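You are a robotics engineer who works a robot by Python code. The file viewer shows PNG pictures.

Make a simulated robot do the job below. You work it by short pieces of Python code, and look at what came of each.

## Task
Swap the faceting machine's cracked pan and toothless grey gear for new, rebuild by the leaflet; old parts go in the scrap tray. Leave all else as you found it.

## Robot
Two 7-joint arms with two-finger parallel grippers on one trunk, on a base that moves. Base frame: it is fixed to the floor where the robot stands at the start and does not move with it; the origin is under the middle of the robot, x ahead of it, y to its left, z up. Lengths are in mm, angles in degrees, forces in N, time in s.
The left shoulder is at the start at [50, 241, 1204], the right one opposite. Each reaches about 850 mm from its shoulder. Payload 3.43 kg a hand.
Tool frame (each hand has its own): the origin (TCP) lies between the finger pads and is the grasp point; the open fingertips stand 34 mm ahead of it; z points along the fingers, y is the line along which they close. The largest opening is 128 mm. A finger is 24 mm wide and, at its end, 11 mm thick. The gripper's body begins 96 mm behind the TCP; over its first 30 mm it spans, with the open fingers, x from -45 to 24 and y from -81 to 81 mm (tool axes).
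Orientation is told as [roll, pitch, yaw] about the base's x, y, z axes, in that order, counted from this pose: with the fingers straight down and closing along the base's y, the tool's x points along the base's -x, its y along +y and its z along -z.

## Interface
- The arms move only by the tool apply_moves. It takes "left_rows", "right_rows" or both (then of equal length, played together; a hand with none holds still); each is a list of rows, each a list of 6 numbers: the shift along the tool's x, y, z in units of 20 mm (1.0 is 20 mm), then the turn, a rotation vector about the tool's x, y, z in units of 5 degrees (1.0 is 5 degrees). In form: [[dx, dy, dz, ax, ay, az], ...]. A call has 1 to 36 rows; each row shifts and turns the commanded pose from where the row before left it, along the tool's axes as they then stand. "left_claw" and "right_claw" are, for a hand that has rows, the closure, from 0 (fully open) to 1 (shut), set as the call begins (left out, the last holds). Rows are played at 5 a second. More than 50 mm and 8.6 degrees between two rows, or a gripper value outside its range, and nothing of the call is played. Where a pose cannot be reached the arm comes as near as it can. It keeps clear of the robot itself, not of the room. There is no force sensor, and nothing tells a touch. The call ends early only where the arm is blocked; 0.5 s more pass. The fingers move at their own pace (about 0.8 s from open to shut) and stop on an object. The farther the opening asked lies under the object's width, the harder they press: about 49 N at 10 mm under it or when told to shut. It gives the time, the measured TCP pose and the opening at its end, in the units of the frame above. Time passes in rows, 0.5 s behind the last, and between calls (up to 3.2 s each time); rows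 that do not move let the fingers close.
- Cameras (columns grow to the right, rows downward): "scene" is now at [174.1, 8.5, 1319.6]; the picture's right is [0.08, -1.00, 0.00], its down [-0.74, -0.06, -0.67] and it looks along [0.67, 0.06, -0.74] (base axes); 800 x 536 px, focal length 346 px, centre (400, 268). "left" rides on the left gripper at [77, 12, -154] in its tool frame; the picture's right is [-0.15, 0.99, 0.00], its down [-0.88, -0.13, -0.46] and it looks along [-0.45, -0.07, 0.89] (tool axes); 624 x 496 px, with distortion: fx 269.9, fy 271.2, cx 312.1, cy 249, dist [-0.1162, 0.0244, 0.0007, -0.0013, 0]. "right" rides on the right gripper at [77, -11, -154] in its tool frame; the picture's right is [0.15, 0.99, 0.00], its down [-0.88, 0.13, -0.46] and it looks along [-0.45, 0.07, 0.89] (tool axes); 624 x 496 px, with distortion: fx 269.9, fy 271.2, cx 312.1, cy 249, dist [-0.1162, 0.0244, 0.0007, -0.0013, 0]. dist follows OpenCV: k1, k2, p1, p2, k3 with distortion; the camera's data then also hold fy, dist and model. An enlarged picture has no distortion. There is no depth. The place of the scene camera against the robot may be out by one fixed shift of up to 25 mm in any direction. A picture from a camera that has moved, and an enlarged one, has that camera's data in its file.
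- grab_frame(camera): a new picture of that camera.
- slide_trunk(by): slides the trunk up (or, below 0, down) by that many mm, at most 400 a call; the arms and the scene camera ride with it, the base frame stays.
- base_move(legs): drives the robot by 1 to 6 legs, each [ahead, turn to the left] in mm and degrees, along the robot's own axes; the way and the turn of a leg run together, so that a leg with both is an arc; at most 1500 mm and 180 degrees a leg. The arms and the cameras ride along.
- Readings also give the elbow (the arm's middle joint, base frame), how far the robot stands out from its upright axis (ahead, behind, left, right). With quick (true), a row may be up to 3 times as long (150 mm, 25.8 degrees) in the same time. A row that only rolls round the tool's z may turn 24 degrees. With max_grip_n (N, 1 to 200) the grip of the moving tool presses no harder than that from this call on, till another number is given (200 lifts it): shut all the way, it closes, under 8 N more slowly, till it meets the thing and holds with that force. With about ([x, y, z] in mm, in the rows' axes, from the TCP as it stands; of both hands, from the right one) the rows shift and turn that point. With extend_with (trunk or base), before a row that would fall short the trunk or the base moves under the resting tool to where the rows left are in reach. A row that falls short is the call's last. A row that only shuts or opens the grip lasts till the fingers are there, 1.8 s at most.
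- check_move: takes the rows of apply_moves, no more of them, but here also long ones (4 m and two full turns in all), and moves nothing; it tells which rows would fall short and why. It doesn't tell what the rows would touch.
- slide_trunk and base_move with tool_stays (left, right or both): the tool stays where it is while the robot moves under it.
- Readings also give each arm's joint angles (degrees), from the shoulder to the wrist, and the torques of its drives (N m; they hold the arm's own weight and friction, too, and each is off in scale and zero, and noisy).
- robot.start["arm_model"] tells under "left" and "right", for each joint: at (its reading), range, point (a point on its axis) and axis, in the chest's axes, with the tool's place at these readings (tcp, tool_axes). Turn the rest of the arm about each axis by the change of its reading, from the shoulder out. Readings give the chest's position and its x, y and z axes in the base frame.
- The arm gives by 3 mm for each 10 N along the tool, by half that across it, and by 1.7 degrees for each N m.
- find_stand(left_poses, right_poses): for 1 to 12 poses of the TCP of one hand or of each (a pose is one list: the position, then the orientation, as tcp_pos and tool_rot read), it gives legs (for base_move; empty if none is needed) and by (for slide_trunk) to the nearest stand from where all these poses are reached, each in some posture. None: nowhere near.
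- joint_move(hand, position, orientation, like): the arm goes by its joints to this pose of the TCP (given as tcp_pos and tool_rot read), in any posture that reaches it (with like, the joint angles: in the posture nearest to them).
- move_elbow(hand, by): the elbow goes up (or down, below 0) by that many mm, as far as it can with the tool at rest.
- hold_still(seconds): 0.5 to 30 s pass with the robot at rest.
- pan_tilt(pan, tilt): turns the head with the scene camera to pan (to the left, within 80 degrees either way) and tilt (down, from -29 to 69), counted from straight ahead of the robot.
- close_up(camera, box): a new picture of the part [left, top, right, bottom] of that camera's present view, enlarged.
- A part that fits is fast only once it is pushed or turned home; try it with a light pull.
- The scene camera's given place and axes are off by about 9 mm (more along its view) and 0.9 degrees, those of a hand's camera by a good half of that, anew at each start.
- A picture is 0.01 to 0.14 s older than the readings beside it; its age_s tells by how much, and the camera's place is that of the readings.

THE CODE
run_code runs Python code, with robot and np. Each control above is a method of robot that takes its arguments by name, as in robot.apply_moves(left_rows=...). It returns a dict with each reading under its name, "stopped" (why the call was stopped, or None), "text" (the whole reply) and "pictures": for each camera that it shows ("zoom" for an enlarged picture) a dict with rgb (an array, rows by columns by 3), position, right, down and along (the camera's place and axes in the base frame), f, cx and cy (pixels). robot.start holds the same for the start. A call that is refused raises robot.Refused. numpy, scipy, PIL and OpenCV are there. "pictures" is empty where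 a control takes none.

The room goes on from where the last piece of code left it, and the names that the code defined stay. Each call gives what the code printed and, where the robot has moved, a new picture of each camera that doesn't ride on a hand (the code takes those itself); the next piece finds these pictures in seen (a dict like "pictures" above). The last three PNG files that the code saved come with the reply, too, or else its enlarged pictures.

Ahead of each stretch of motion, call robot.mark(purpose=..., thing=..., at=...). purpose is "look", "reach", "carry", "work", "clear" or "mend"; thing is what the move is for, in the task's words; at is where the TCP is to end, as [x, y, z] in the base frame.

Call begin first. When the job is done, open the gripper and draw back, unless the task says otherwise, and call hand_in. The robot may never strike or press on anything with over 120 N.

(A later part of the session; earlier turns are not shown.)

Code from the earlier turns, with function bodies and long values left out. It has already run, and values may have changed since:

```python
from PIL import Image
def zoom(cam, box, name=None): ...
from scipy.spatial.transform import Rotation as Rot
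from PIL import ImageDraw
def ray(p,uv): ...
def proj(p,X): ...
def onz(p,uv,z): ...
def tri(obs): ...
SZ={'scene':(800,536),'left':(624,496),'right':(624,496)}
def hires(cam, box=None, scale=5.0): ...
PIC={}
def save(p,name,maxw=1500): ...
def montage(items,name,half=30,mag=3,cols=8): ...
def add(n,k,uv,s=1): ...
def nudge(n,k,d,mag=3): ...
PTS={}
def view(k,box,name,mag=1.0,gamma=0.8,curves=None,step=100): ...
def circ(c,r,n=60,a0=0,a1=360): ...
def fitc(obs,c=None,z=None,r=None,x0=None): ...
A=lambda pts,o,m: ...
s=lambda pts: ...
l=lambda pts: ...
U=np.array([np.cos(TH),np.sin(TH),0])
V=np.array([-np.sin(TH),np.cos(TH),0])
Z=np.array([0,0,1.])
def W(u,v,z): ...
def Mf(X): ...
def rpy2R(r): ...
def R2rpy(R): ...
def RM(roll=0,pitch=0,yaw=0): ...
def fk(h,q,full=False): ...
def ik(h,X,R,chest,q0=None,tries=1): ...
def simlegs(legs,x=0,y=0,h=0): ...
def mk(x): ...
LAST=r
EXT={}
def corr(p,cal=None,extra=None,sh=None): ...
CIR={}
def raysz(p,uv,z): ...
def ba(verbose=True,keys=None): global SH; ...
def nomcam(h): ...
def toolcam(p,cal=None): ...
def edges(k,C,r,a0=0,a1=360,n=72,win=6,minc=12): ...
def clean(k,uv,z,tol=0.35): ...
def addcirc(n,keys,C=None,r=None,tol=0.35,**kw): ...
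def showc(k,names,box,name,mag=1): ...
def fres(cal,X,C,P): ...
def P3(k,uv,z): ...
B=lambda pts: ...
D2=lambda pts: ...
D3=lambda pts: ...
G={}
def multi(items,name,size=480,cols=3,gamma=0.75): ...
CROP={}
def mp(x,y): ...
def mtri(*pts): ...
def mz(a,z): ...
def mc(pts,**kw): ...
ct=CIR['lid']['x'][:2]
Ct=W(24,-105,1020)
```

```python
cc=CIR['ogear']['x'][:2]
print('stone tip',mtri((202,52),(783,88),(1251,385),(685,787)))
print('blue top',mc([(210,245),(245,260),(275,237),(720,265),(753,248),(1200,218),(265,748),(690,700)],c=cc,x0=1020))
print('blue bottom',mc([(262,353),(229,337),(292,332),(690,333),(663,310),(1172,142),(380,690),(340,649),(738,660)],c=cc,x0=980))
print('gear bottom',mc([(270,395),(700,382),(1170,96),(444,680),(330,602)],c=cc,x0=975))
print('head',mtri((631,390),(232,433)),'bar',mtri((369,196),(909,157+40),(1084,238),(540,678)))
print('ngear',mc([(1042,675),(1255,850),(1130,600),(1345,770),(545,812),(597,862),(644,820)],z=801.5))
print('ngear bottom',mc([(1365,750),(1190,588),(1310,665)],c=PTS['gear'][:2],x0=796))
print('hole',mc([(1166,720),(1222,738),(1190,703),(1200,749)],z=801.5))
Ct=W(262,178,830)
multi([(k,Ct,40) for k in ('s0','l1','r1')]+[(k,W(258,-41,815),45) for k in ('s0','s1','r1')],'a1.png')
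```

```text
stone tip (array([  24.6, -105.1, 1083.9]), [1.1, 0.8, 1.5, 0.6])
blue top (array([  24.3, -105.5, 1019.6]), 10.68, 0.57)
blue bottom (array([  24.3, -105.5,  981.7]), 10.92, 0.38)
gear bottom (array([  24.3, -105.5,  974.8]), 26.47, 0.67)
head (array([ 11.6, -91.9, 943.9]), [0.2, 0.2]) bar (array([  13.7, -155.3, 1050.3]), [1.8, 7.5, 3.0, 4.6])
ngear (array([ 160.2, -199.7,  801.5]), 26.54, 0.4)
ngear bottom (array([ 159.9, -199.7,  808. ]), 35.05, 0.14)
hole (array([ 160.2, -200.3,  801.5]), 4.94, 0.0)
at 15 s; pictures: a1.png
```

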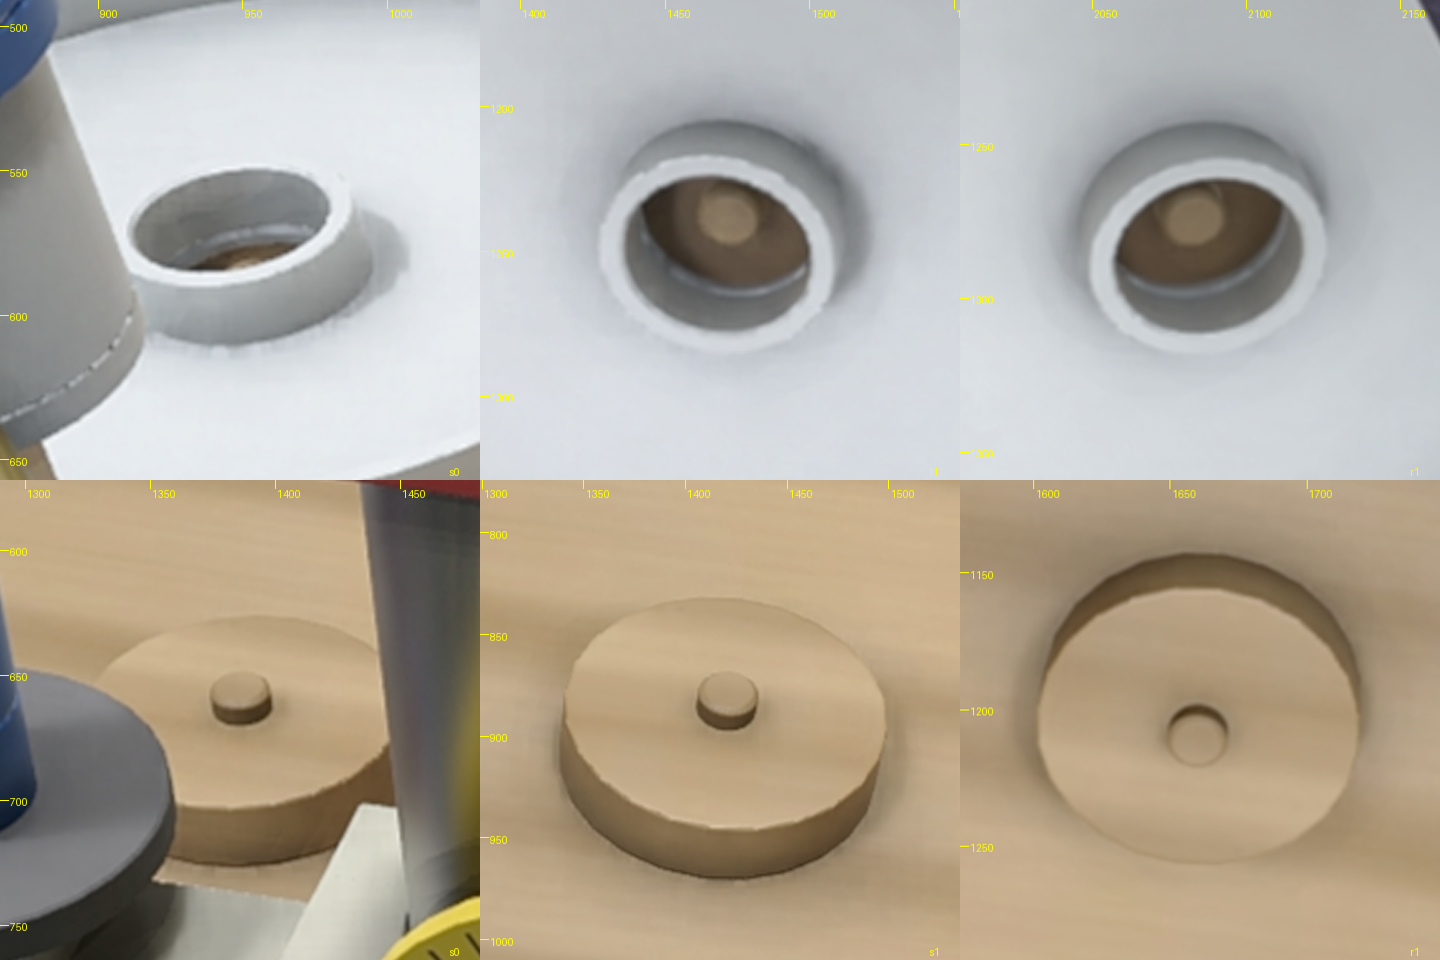

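```python
print('hub top',mc([(128,240),(255,166),(352,200),(210,286),(600,248),(710,156),(835,262),(728,353),(1088,265),(1220,158),(1326,243),(1196,353)],x0=830))
print('hub in',mc([(625,245),(712,176),(811,262),(724,330),(1115,262),(1220,178),(1303,245),(1197,333)],x0=830))
cp=CIR['npan']['x'][:2]
print('hub foot',mc([(225,344),(372,262),(725,120),(843,235),(1205,122),(1080,222)],c=cp,x0=820))
print('stand top',mc([(225,808),(255,616),(565,705),(730,597),(886,722),(730,829),(1038,725),(1200,588),(1358,725),(1197,862)],x0=818))
print('stand foot',mc([(235,865),(730,879),(560,760),(1200,552),(1361,700)],c=PTS['peg'][:2],x0=804))
print('peg',mc([(698,693),(757,693),(728,672),(1168,738),(1227,738),(1197,766)],c=PTS['peg'][:2],x0=822))
c0=CIR['lap']['x'][:2]
multi([(k,W(-1,1,915),35) for k in ('s0','s1','l1')]+[('s0',W(-90,-20,890),45),('s1',W(-90,0,890),45),('l1',W(0,95,890),45)],'a1.png')
```

```text
hub top (array([263. , 178. , 832.4]), 18.9, 0.87)
hub in (array([261.9, 178.3, 833.9]), 15.33, 0.11)
hub foot (array([261.8, 178.3, 822.9]), 19.03, 0.08)
stand top (array([257.9, -41.6, 818.1]), 29.77, 0.12)
stand foot (array([258. , -41.5, 805. ]), 29.86, 0.19)
peg (array([258. , -41.5, 822.3]), 5.47, 0.05)
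at 15 s; pictures: a1.png
```

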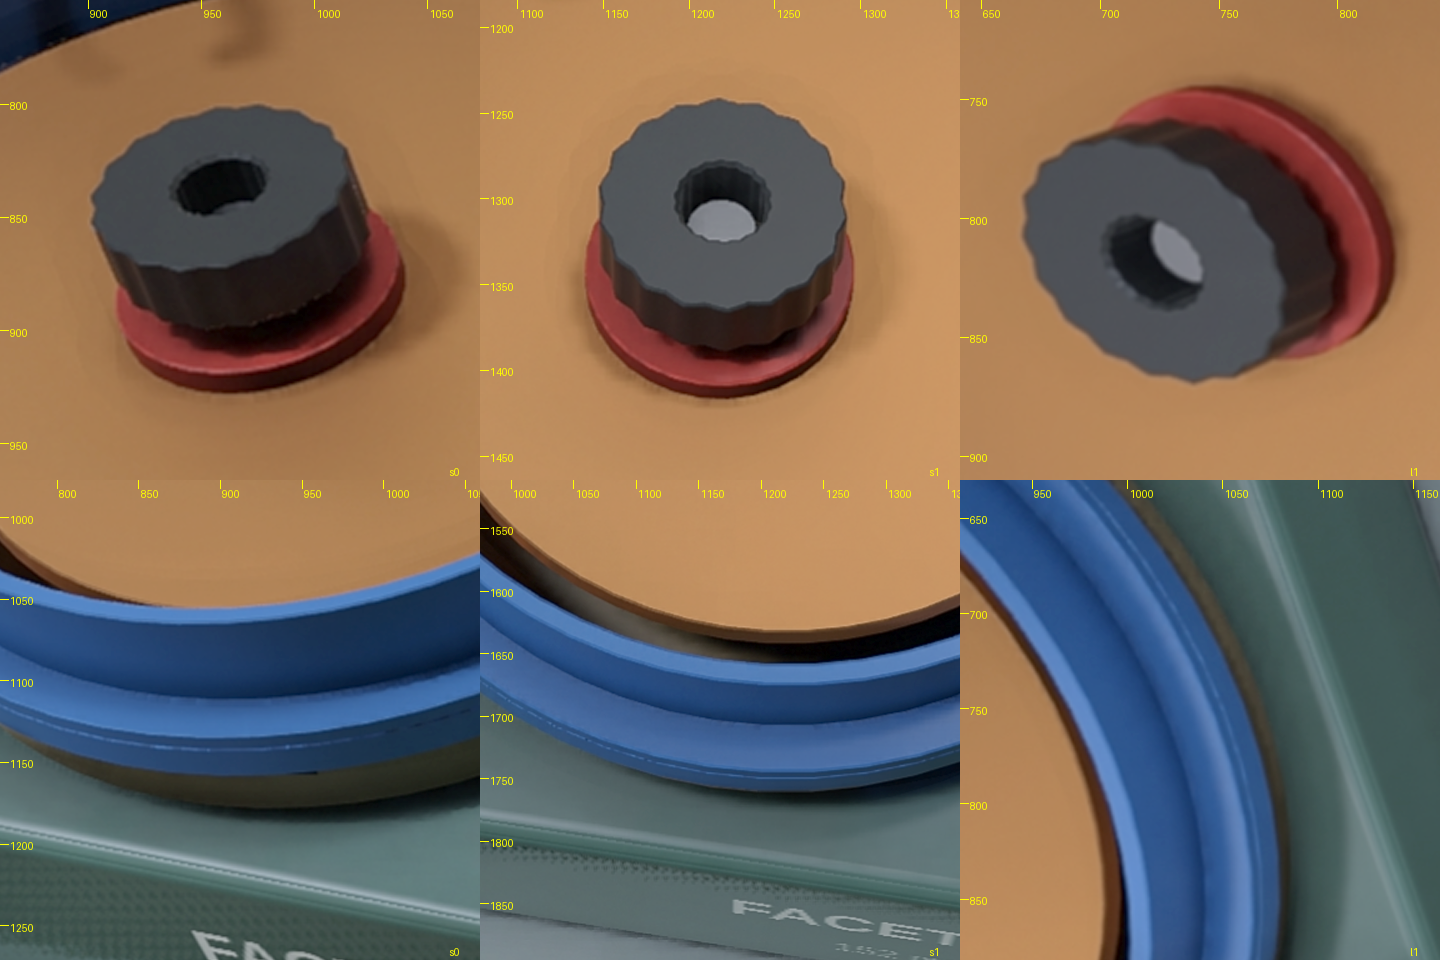

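```python
print('nut top',mc([(91,203),(258,104),(346,147),(186,271),(720,98),(845,181),(729,311),(599,197),(1022,199),(1195,382),(1284,311)],c=c0,x0=925))
print('nut bottom',mc([(205,326),(369,232),(730,350),(838,270),(1168,118),(1335,268)],c=c0,x0=912))
print('washer top',mc([(230,372),(116,300),(403,262),(720,385),(586,268),(853,262),(1200,92),(1381,260)],c=c0,x0=906))
print('washer foot',mc([(230,393),(720,399),(1205,86),(1394,255)],c=c0,x0=903))
print('lap bottom',mc([(800,642),(600,606),(1120,880)],c=c0,r=76,x0=897))
print('ring wall foot',mc([(230,698),(790,725),(1205,900),(1100,620)],c=c0,r=91,x0=895))
print('flange top',mc([(220,738),(790,771),(1250,900),(1150,620)],c=c0,x0=895), mc([(220,738),(790,771)],c=c0,r=99.5,x0=895))
print('seam',mc([(220,749),(790,778),(1263,900),(1155,615)],c=c0,x0=890),mc([(220,749),(790,778)],c=c0,r=99.5,x0=895))
print('ring bottom',mc([(230,775),(790,791),(1279,900),(1160,595)],c=c0,x0=885),mc([(230,775),(790,791)],c=c0,r=99.5,x0=895))
print('pan bottom',mc([(250,808),(1287,880),(1175,590)],c=c0,r=95,x0=866))
p=corr(PIC['s1']); print('new pan bottom', fitc([('s1',np.array([[270,394],[150,375]])/0.9+[540,560])],c=cp,r=95,x0=818))
```

```text
nut top (array([ -0.9,   1.1, 925.4]), 17.82, 0.17)
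nut bottom (array([ -0.9,   1.1, 914.4]), 17.81, 0.15)
washer top (array([ -0.9,   1.1, 907.3]), 19.92, 0.3)
washer foot (array([ -0.9,   1.1, 903.2]), 19.75, 0.14)
lap bottom (array([ -0.9,   1.1, 896.7]), 76.0, 0.63)
ring wall foot (array([ -0.9,   1.1, 897. ]), 91.0, 1.21)
flange top (array([ -0.9,   1.1, 894.7]), 98.47, 1.38) (array([ -0.9,   1.1, 894.7]), 99.5, 0.16)
seam (array([ -0.9,   1.1, 892.8]), 99.4, 1.73) (array([ -0.9,   1.1, 891.3]), 99.5, 0.03)
ring bottom (array([ -0.9,   1.1, 885.6]), 99.23, 2.3) (array([ -0.9,   1.1, 883.5]), 99.5, 0.06)
pan bottom (array([ -0.9,   1.1, 871.3]), 95.0, 3.13)
new pan bottom (array([876.9, 434.6, 819.2]), 95.0, 0.32)
at 15 s; pictures: none, as the robot has not moved
```

```python
from scipy.spatial.transform import Slerp
def boxpts(x,y,z,st=8):
    g=[np.linspace(a,b,max(2,int(abs(b-a)/st)+1)) for a,b in (x,y,z)]
    P=np.array(np.meshgrid(*g,indexing='ij')).reshape(3,-1).T
    on=np.zeros(len(P),bool)
    for i,(a,b) in enumerate((x,y,z)): on|=np.isclose(P[:,i],a)|np.isclose(P[:,i],b)
    return P[on]
def cylpts(r,z0,z1,c=(0,0),st=12):
    return np.vstack([circ([c[0],c[1],z],r,max(8,int(2*np.pi*r/st))) for z in np.linspace(z0,z1,max(2,int(abs(z1-z0)/st)+1))])
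def handpts(h,w,st=8):
    sg=1 if h=='left' else -1; P={}
    P['fing']=np.vstack([boxpts((-12,12),sorted((s*w/2,s*(w/2+11))),(0,34),st/2) for s in (1,-1)]+[boxpts((-14,14),sorted((s*w/2,s*(w/2+19))),(-96,0),st) for s in (1,-1)])
    P['body']=np.vstack([boxpts((-45,30),(-83,83),(-150,-96),st*1.5),cylpts(45,-237,-150)])
    P['cam']=boxpts((58,105),(sg*11-24,sg*11+24),(-190,-147),st*1.5)
    return P
T=np.array(robot.start['left_tcp_pos']); R=rpy2R(robot.start['left_tool_rot'])
def edgepts(x,y,z):
    P=boxpts(x,y,z,3); n=sum((np.isclose(P[:,i],a)|np.isclose(P[:,i],b)).astype(int) for i,(a,b) in enumerate((x,y,z))); return P[n>=2]
C=np.vstack([edgepts((-12,12),sorted((s*64,s*75)),(0,34)) for s in (1,-1)]+[edgepts((-14,14),sorted((s*64,s*83)),(-96,0)) for s in (1,-1)]+[edgepts((-45,30),(-83,83),(-150,-96)),edgepts((58,105),(-13,35),(-190,-147)),circ([0,0,-170],45)])@R.T+T
view('s0b',[200,0,1080,1500],'a1.png',0.8,0.6,[C])
T=np.array(robot.start['right_tcp_pos']); R=rpy2R(robot.start['right_tool_rot'])
C=np.vstack([edgepts((-12,12),sorted((s*64,s*75)),(0,34)) for s in (1,-1)])@R.T+T
a=view('s0',[1150,0,1550,400],None,1.5,0.5,[C]); b=view('s0',[2550,20,2950,420],None,1.5,0.5,[C]); Image.fromarray(np.hstack([a,b])).save('a2.png')
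```

```text
at 15 s; pictures: a1.png, a2.png
```

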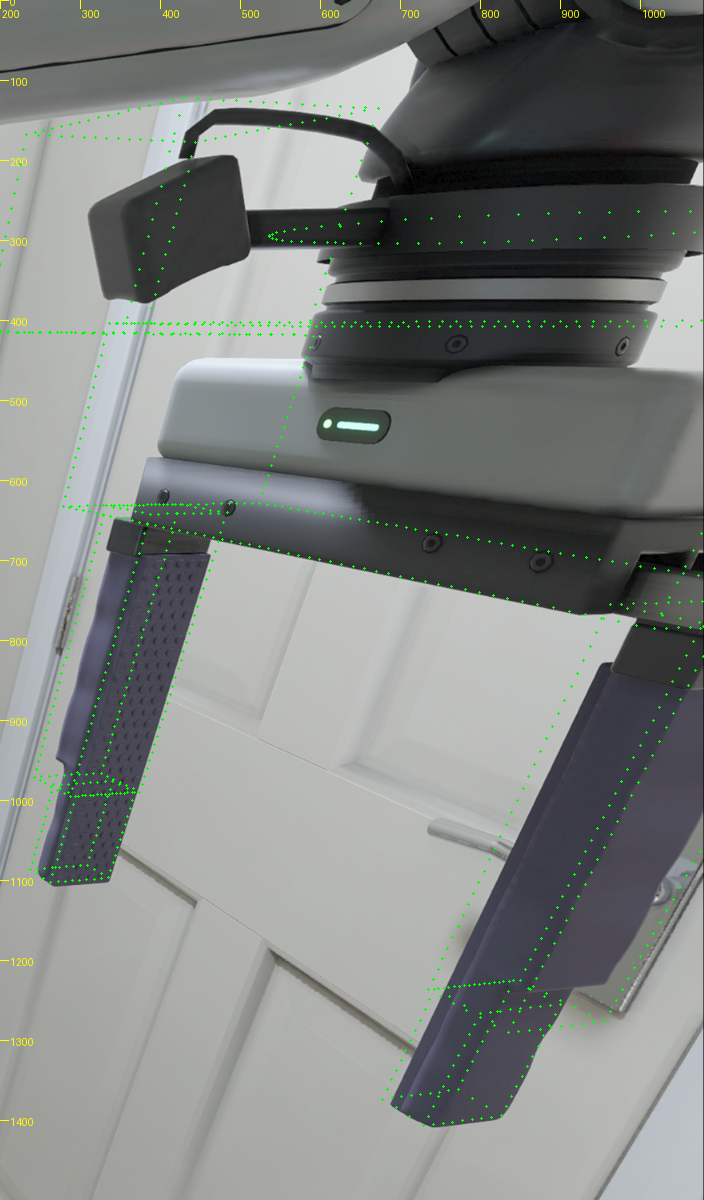

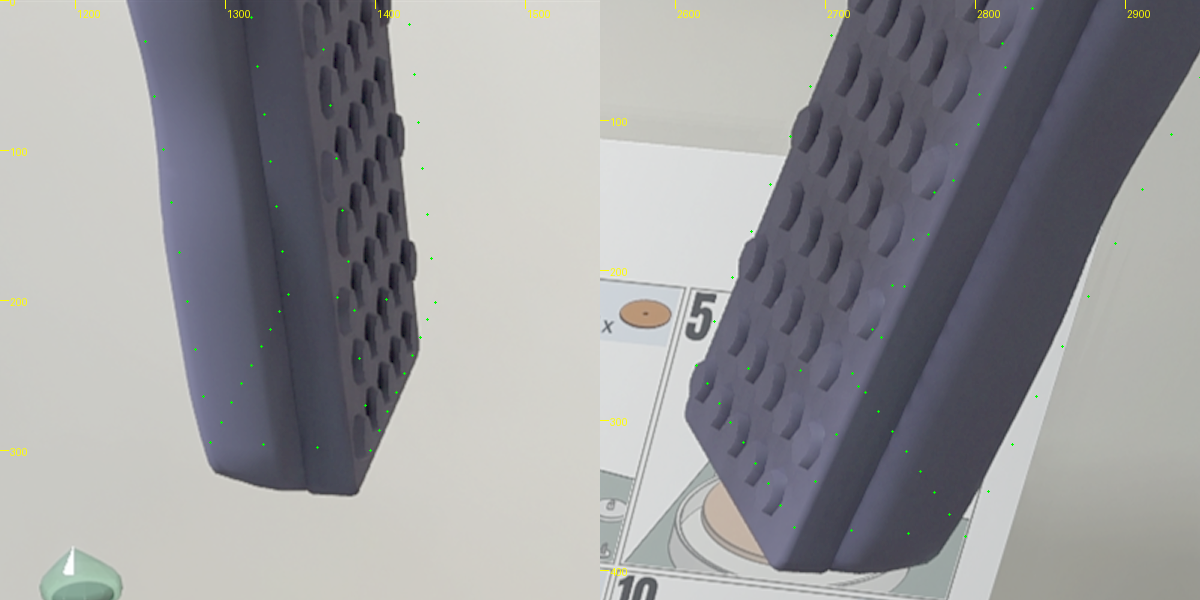

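```python
CMD={h:(np.array(LAST[h+'_tcp_pos'],float),rpy2R(LAST[h+'_tool_rot'])) for h in ('left','right')}
WID={'left':128.,'right':128.}; LOG=[]
def ang(R1,R2): return np.degrees(np.linalg.norm(Rot.from_matrix(R1.T@R2).as_rotvec()))
def plan(start,wps,n=None,smooth=3):
    """wps: (pos,R[,mm per row[,deg per row]]) -> list of poses, corners rounded and speed ramped"""
    P=[start]+[(np.array(w[0],float),w[1]) for w in wps]; t=[0]
    for a,b,w in zip(P[:-1],P[1:],wps):
        v=w[2] if len(w)>2 else 32; om=w[3] if len(w)>3 else 6.5
        t.append(t[-1]+max(np.linalg.norm(b[0]-a[0])/v,ang(a[1],b[1])/om,1e-3))
    t=np.array(t); m=max(1,int(np.ceil(t[-1]-1e-6)))
    if n is not None: m=max(m,n-(smooth-1))
    ts=np.linspace(0,t[-1],m+1); ts[-1]=t[-1]
    X=np.stack([np.interp(ts,t,[p[0][i] for p in P]) for i in range(3)],1); Rs=Slerp(t,Rot.from_matrix([p[1] for p in P]))(ts)
    out=[]
    for i in range(1,m+smooth):
        idx=[min(max(i-j,0),m) for j in range(smooth)]
        out.append((X[idx].mean(0),Rs[idx].mean().as_matrix()))
    return out
def torows(start,poses):
    p,R=start; rows=[]
    for q,S in poses:
        rows.append([float(x) for x in np.r_[R.T@(q-p)/20,np.degrees(Rot.from_matrix(R.T@S).as_rotvec())/5]]); p,R=q,S
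    return rows
def meas(h,r=None):
    r=r or LAST; return np.array(r[h+'_tcp_pos'],float),rpy2R(r[h+'_tool_rot'])
def status(r,hs):
    for h in hs:
        p,R=meas(h,r); c,S=CMD[h]; e=np.degrees(Rot.from_matrix(R@S.T).as_rotvec())
        print(h,'at',Mf(p),'off',Mf(p)-Mf(c),'rot',np.round([e@U,e@V,e[2]],2).tolist(),'w',r[h+'_width'],'q',np.round(r[h+'_joint angles']).astype(int).tolist(),'tq',np.round(r[h+'_joint torques'],1).tolist())
    print('t',r['time_s'],'chest',Mf(r['chest position']),'stopped' if r['stopped'] else '',r['stopped'] or '')
def claw(w): return float(np.clip(1-w/128.,0,1))
def both(left,right,smooth=3):
    W_={h:w for h,w in (('left',left),('right',right)) if w}
    n=max(len(plan(CMD[h],w,smooth=smooth)) for h,w in W_.items())
    return {h:plan(CMD[h],w,n,smooth) for h,w in W_.items()}
def play(PP,lw=None,rw=None,quiet=False,**kw):
    global LAST
    n=len(next(iter(PP.values()))); k=int(np.ceil(n/36)); cuts=np.linspace(0,n,k+1).astype(int)
    for a,b in zip(cuts[:-1],cuts[1:]):
        args=dict(kw)
        for h,w in (('left',lw),('right',rw)):
            if h in PP:
                args[h+'_rows']=torows(CMD[h],PP[h][a:b])
                if w is not None: args[h+'_claw']=claw(w); WID[h]=w
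        r=robot.apply_moves(**args); LAST=r
        for h in PP: CMD[h]=PP[h][b-1]
        LOG.append((dict(CMD),{k_:v for k_,v in r.items() if k_!='pictures'}))
        extra=[l_ for l_ in r['text'].split('\n') if not any(l_.startswith(s_) for s_ in ('time_s','left_','right_','trunk travel','robot x','stands out','chest','head pan'))]
        if extra: print('NOTE',extra)
        if r['stopped'] or any('short' in e for e in extra): status(r,PP); raise RuntimeError('stopped')
    if not quiet: status(r,PP)
    return r
def go(left=None,right=None,lw=None,rw=None,smooth=3,**kw): return play(both(left,right,smooth),lw,rw,**kw)
def grip(h,w,rows=1,**kw): return play({h:[CMD[h]]*rows},**{h[0]+'w':w},**kw)
def chk(PP):
    n=len(next(iter(PP.values()))); idx=sorted(set(np.linspace(0,n-1,min(n,36)).round().astype(int)))
    r=robot.check_move(**{h+'_rows':torows(CMD[h],[PP[h][i] for i in idx]) for h in PP}); print(n,'rows:',r['text'][:700]); return r
# obstacles in the machine's frame
OB={'table':('b',(-128,400),(-628,311),(770,795.5)),'base':('b',(-109,108),(-268,109),(795,866)),'board':('b',(146,382),(-148,295),(795,804.5)),
 'ring':('c',(-0.9,1.1),99.5,(866,916.5)),'nut':('c',(-0.9,1.1),20,(900,926)),'socket':('b',(75,96),(76,98),(866,894)),'tank':('c',(85,87),28.5,(925,992)),
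 'head':('b',(10,39),(-150,-91),(944,974)),'ogear':('c',(24.3,-105.4),27,(974,981)),'chuck':('c',(24.3,-105.4),11,(980,1084)),'carriage':('b',(-8,46),(-243,-146),(930,978)),'protr':('b',(-4,6),(-238,-155),(960,1008)),
 'mast':('b',(12,37),(-232,-162),(866,1050)),'wheel':('c',(24.7,-173.7),30,(915,945)),'bar':('b',(9,41),(-240,-155),(1040,1056)),'knobs':('b',(9,41),(-236,-158),(1050,1071)),'speed':('c',(-68,-204),16,(866,886)),
 'npan':('c',(261.8,178.3),95,(804,842.5)),'stand':('c',(258,-41.5),30,(804,822.5)),'wall':('b',(398,500),(-900,900),(0,2500)),'leaflet':('l',),
 'trayL':('b',(-108,176),(-364,-359),(795,826)),'trayR':('b',(-108,176),(-567,-562),(795,826)),'trayF':('b',(-108,-103),(-567,-359),(795,826)),'trayB':('b',(171,176),(-567,-359),(795,826))}
def sdf(o,P):
    if o[0]=='b': lo=np.array([a[0] for a in o[1:]]); hi=np.array([a[1] for a in o[1:]]); d=np.maximum(lo-P,P-hi)
    elif o[0]=='c': d=np.stack([np.linalg.norm(P[:,:2]-o[1],axis=1)-o[2],np.maximum(o[3][0]-P[:,2],P[:,2]-o[3][1])],1)
    else: d=np.stack([(P[:,0]-215)*0.866-(P[:,2]-801.6)*0.5,np.maximum(P[:,1]+182,-603-P[:,1]),P[:,2]-1062],1); d[:,0]*=-1
    return np.linalg.norm(np.maximum(d,0),axis=1)+np.minimum(d.max(1),0)
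def clear(h,poses,w,held=None,skip=(),lim=25):
    G_=handpts(h,w)
    if held is not None: G_['held']=held
    best={}
    for i,(p,R) in enumerate(poses):
        for g,P in G_.items():
            Q=Mf(P@R.T+p)
            for n,o in OB.items():
                if n in skip: continue
                d=sdf(o,Q).min()
                if d<best.get((g,n),(lim,))[0]: best[(g,n)]=(round(float(d),1),i)
    print(h,'clearance',sorted([(v[0],k[0],k[1],v[1]) for k,v in best.items()]))
def mark(p,t,at): robot.mark(purpose=p,thing=t,at=[round(float(x),1) for x in at])
RT=RM(0,-90,-63); aT=RT[:,2]; TG=W(85,87,962)-20*aT
RC=RM(0,0,-60); CG=W(24.3,-105.3,997+34)
wl=[(W(20,270,1060),RM(0,-45,-35)),(TG-75*aT,RT)]
wr=[(W(24.3,-105.3,1150),RC)]
PP=both(wl,wr); chk(PP); clear('left',PP['left'],80); clear('right',PP['right'],45)
```

```text
19 rows: every row is in reach
left clearance []
right clearance []
at 15 s; pictures: scene
```

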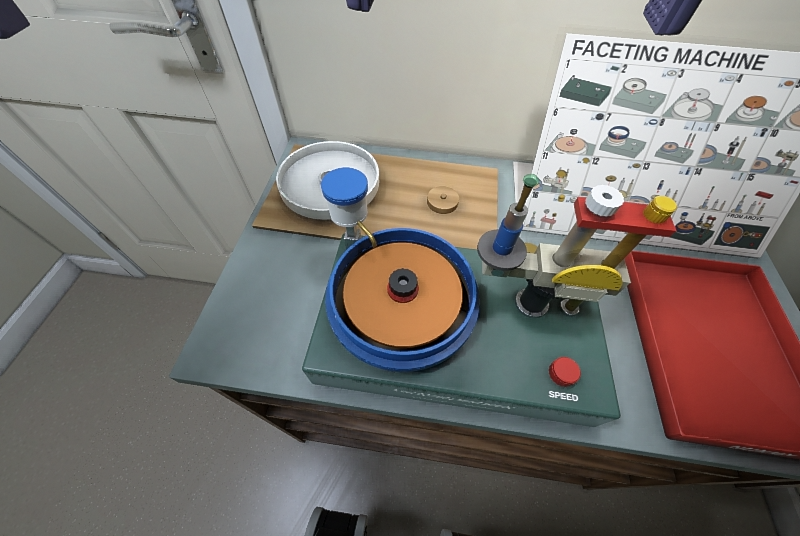

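```python
def tankpts():
    P=np.vstack([cylpts(24.3,938.4,983,(85,87),8),cylpts(28.5,983,992,(85,87),8),boxpts((79,91),(81,93),(866,938),6),np.linspace([68,70,941],[43,45,935],8),[[43,45,926]]])
    return np.array([W(*p) for p in P])
TK=(tankpts()-TG)@RT
RP=RM(0,0,-90); TP=W(100,185,795.5+26.5+20)
wl2=[(TG,RT),(TG+45*Z,RT),(W(85,170,1000),RM(0,-60,-75)),(W(100,185,920),RM(0,-5.4,-90)),(TP,RM(0,-5.4,-90))]
CP=W(110,-315,795.5+(997+34-980.5))
wr2=[(CG,RC),(CG+35*Z,RC),(W(-60,-110,1075),RM(0,0,-50)),(W(-70,-300,1050),RM(0,0,-15)),(W(90,-320,900),RM(0,0,0)),(CP,RM(0,0,0))]
PQ=both(wl+wl2,wr+wr2); chk(PQ)
clear('left',plan((TG+20*Z,RT),wl2[1:]),49,TK,skip=['tank'])
clear('left',plan((TG-75*aT,RT),wl2[:1]),70)
clear('right',plan((CG+100*Z,RC),wr2[:1]),45)
```

```text
39 rows: every row is in reach
left clearance [(0.0, 'held', 'socket', 0), (0.2, 'held', 'table', 18), (10.8, 'fing', 'board', 18), (11.5, 'fing', 'table', 18), (14.4, 'held', 'ring', 0), (21.7, 'held', 'board', 18), (23.3, 'fing', 'npan', 18)]
left clearance [(6.5, 'fing', 'tank', 3)]
right clearance [(11.5, 'fing', 'chuck', 5), (16.0, 'fing', 'ogear', 5), (21.7, 'fing', 'bar', 5), (22.6, 'fing', 'protr', 5), (23.0, 'fing', 'head', 5), (23.3, 'fing', 'carriage', 5), (24.1, 'fing', 'knobs', 5)]
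at 15 s; pictures: scene
```

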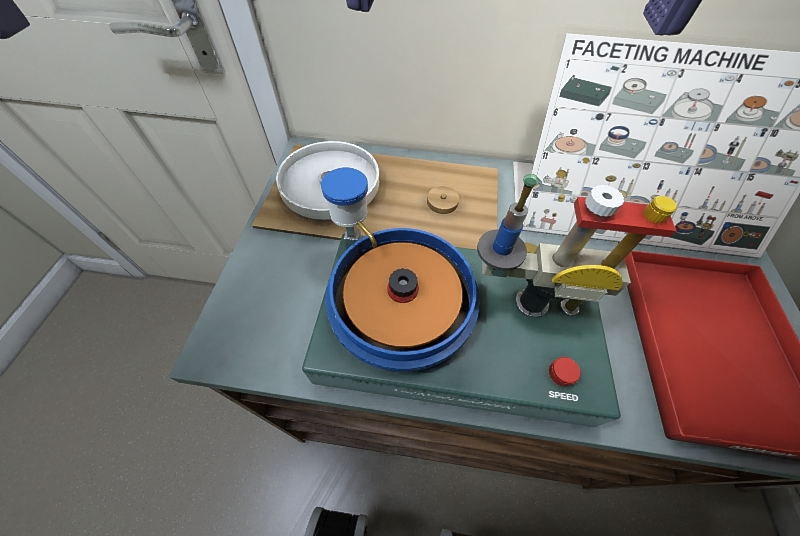

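```python
mark('reach','drip tank',TG)
go(left=wl,lw=72)
def snap(key,cam,box=None,scale=4.0,around=None,half=70):
    """stitched picture; around = a 3D point, half = mm"""
    if around is not None:
        p=robot.grab_frame(camera=cam)['pictures'][cam]; p['cam']=cam; p=corr(p)
        c=proj(p,around)[0]; hh=half*p['f']/((np.array(around)-p['position'])@p['along']); W_,H_=SZ[cam]
        box=[max(0,c[0]-hh),max(0,c[1]-hh),min(W_,c[0]+hh),min(H_,c[1]+hh)]
    q=hires(cam,box,scale); q['key']=key; q['sig']=[.7,.7,.7,.09,.09,.09]; q['hd']=LAST['robot x, y, heading'][2]
    if cam!='scene': q['tool']=meas(cam); q['cmd']=CMD[cam]; q['w']=LAST[cam+'_width']
    PIC[key]=q; return q
q=snap('l2','left',[60,20,560,340]); print(q['rgb'].shape); save(q,'a1.png',1300)
```

```text
NOTE ["left joints allow a turn about the tool's z of: [90.0, -280.0]"]
left at [ 43.  169.  964.1] off [ 1.1 -2.7  2.1] rot [-0.3, -0.04, 0.3] w 72.1 q [-5, 21, 18, 102, 110, -75, -77] tq [7.1, 6.1, 1.4, 5.4, 1.0, 0.3, 0.0]
t 18.7 chest [-396.4  -49.7 1203.8]  
(1484, 2336, 3)
at 19 s; pictures: scene, a1.png
```

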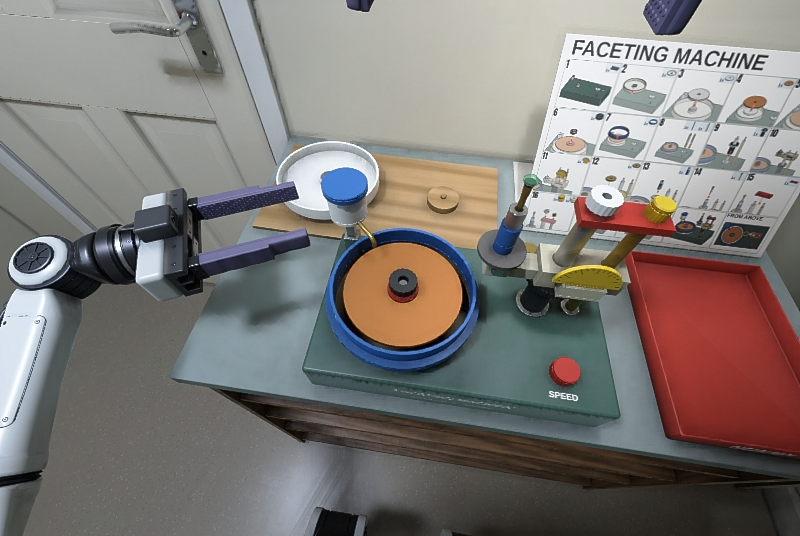

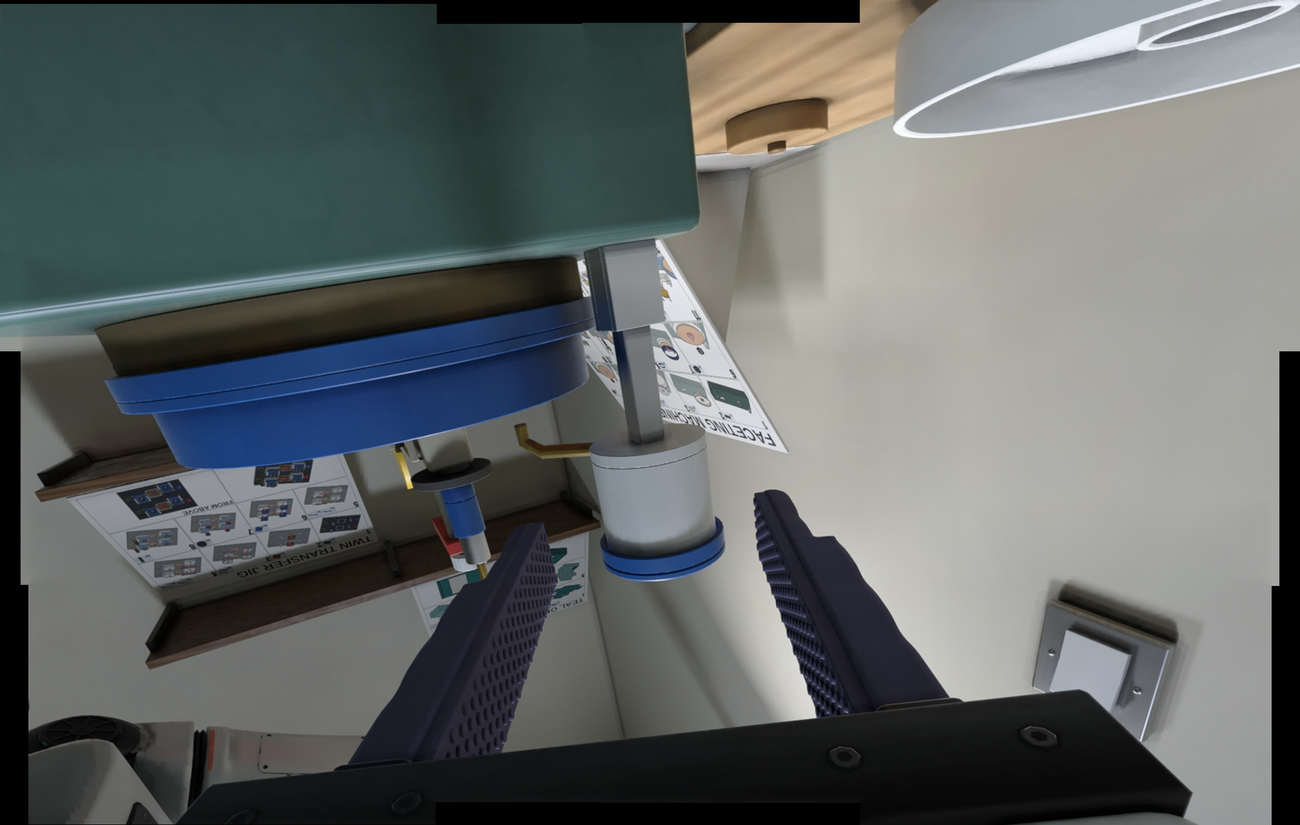

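```python
def Wc(u,v,z,r,n=48): return circ(W(u,v,z),r,n)
cv=[Wc(85,87,938.4,24.3),Wc(85,87,983,28.5),Wc(85,87,992,28.5),Wc(-0.9,1.1,916.5,91,120),Wc(-0.9,1.1,883.5,99.5,120),Wc(-0.9,1.1,894.7,99.5,120),Wc(-0.9,1.1,867,95,120),
    np.array([W(*p) for p in edgepts((75.4,96),(76.6,97.5),(866,893.5))])]
T,R=PIC['l2']['tool']; w=PIC['l2']['w']
FC=np.vstack([edgepts((-11.5,11.5),sorted((s*w/2,s*(w/2+10))),(4,34)) for s in (1,-1)])
view('l2',[130,400,1500,1100],'a1.png',1.1,0.6,cv+[FC@R.T+T])
q=snap('s2','scene',[220,150,400,290],5); print(q['position']-PIC['s1']['position'],(q['along']-PIC['s1']['along'])*1000)
EXT['s2']=EXT['s1']
view('s2',[0,0,q['rgb'].shape[1],q['rgb'].shape[0]],'a2.png',1.3,0.7,cv[1:4]+[FC@R.T+T])
print('cam in tool',R.T@(PIC['l2']['position']-T))
```

```text
[ 0.  -0.1  0. ] [ 0.   0.  -0.1]
cam in tool [  78.6   10.4 -155. ]
at 19 s; pictures: a1.png, a2.png
```

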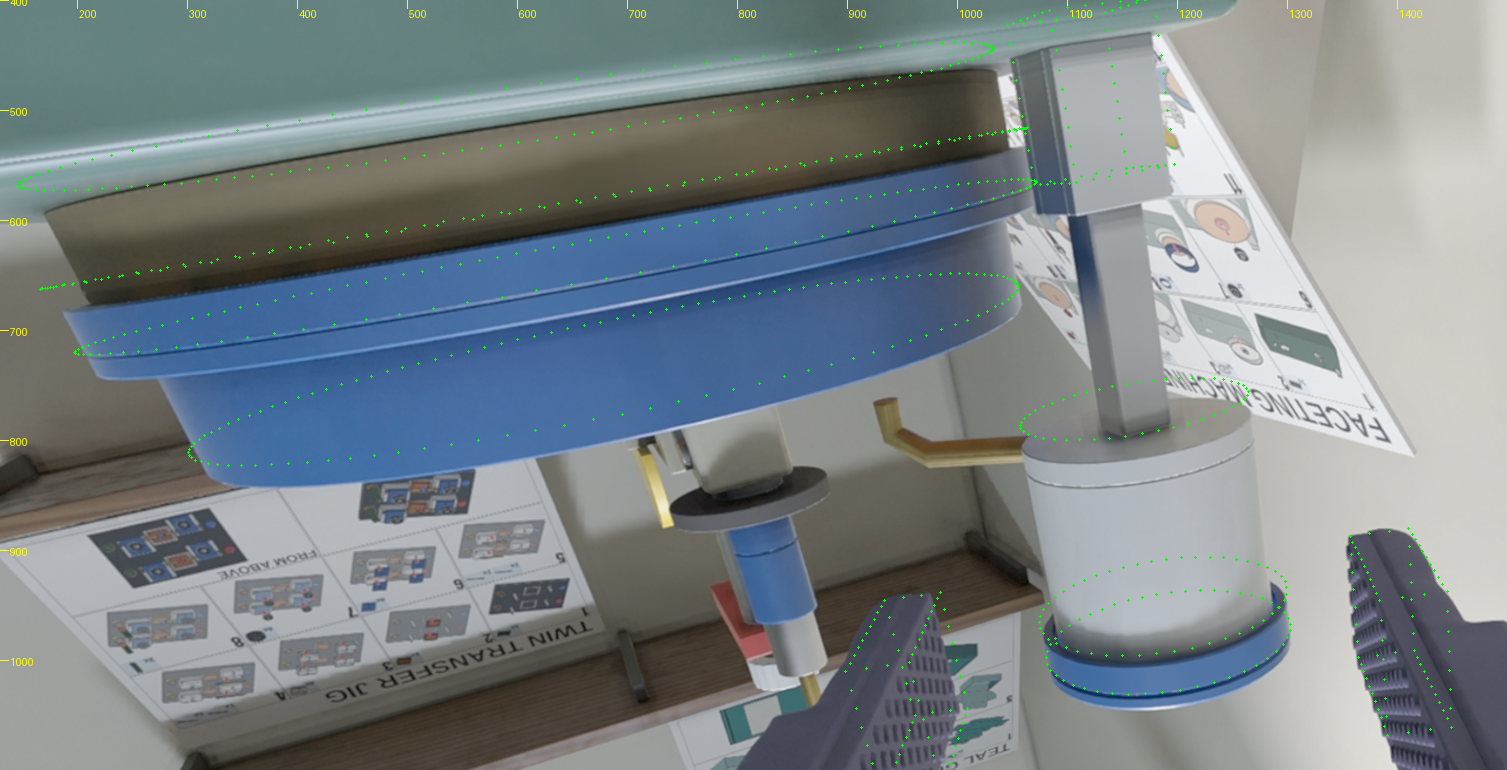

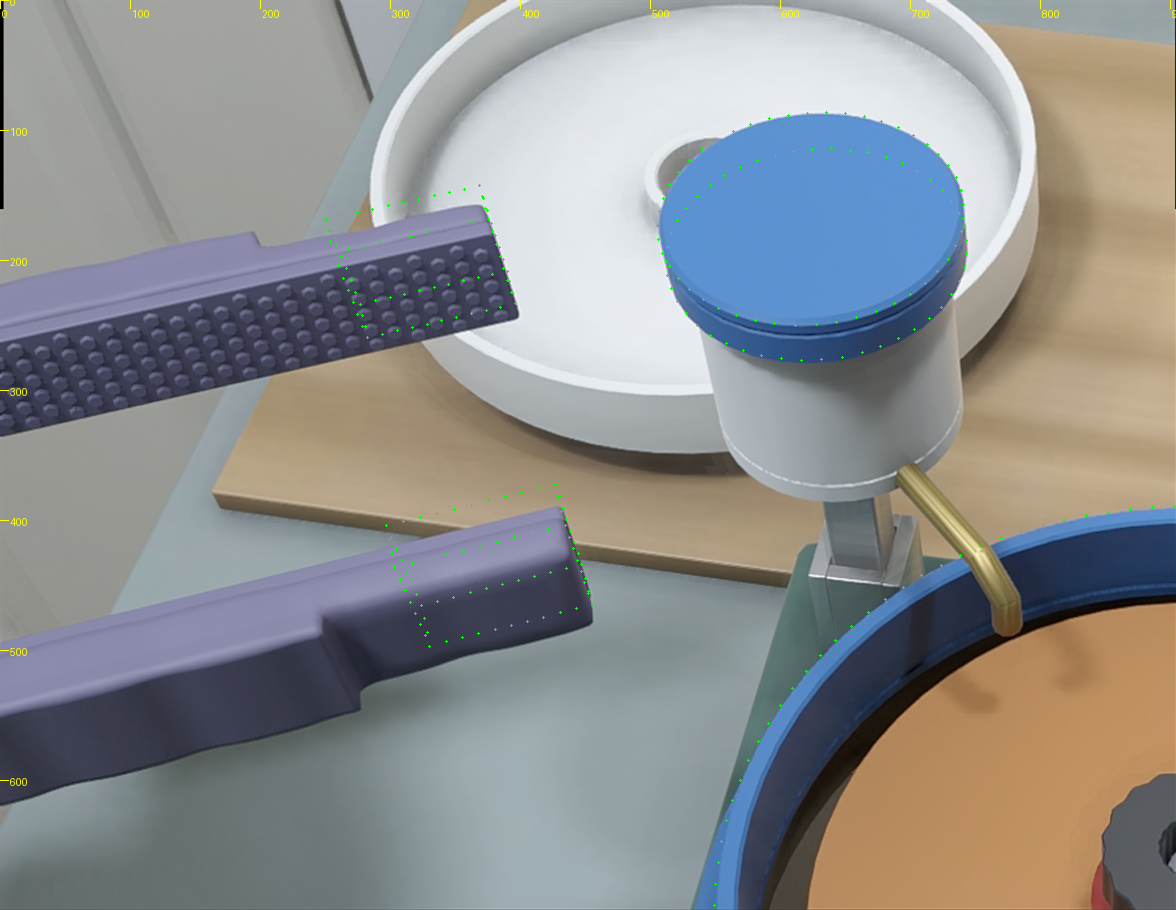

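```python
PIC['l0']['tool']=meas('left',robot.start); PIC['r0']['tool']=meas('right',robot.start)
for k in ('l0','l1','l2','r0','r1'):
    T,R=PIC[k]['tool']; t,Rn=nomcam(PIC[k]['cam']); Rc=R.T@np.stack([PIC[k][a] for a in ('right','down','along')],1)
    print(k,R.T@(PIC[k]['position']-T),np.degrees(Rot.from_matrix(Rc@Rn.T).as_rotvec()).round(2).tolist())
T,R=PIC['l2']['tool']; w=PIC['l2']['w']; T0,R0_=PIC['r0']['tool']
it=[('l2',R@[0,s*w/2,30]+T,22) for s in (-1,1)]+[('s2',R@[0,s*w/2,30]+T,22) for s in (-1,1)]+[('l2',W(85,87,893),22),('l2',W(43,45,930),22)]
multi(it,'a1.png',gamma=0.55)
```

```text
l0 [  77.9   11.6 -154.4] [0.12, -0.01, -0.02]
l1 [  78.1   10.5 -154.2] [0.15, 0.05, -0.12]
l2 [  78.6   10.4 -155. ] [0.03, -0.2, -0.11]
r0 [  78.1  -10.4 -154. ] [0.13, -0.1, -0.04]
r1 [  79.2  -12.9 -153.1] [0.06, 0.11, 0.01]
at 19 s; pictures: a1.png
```

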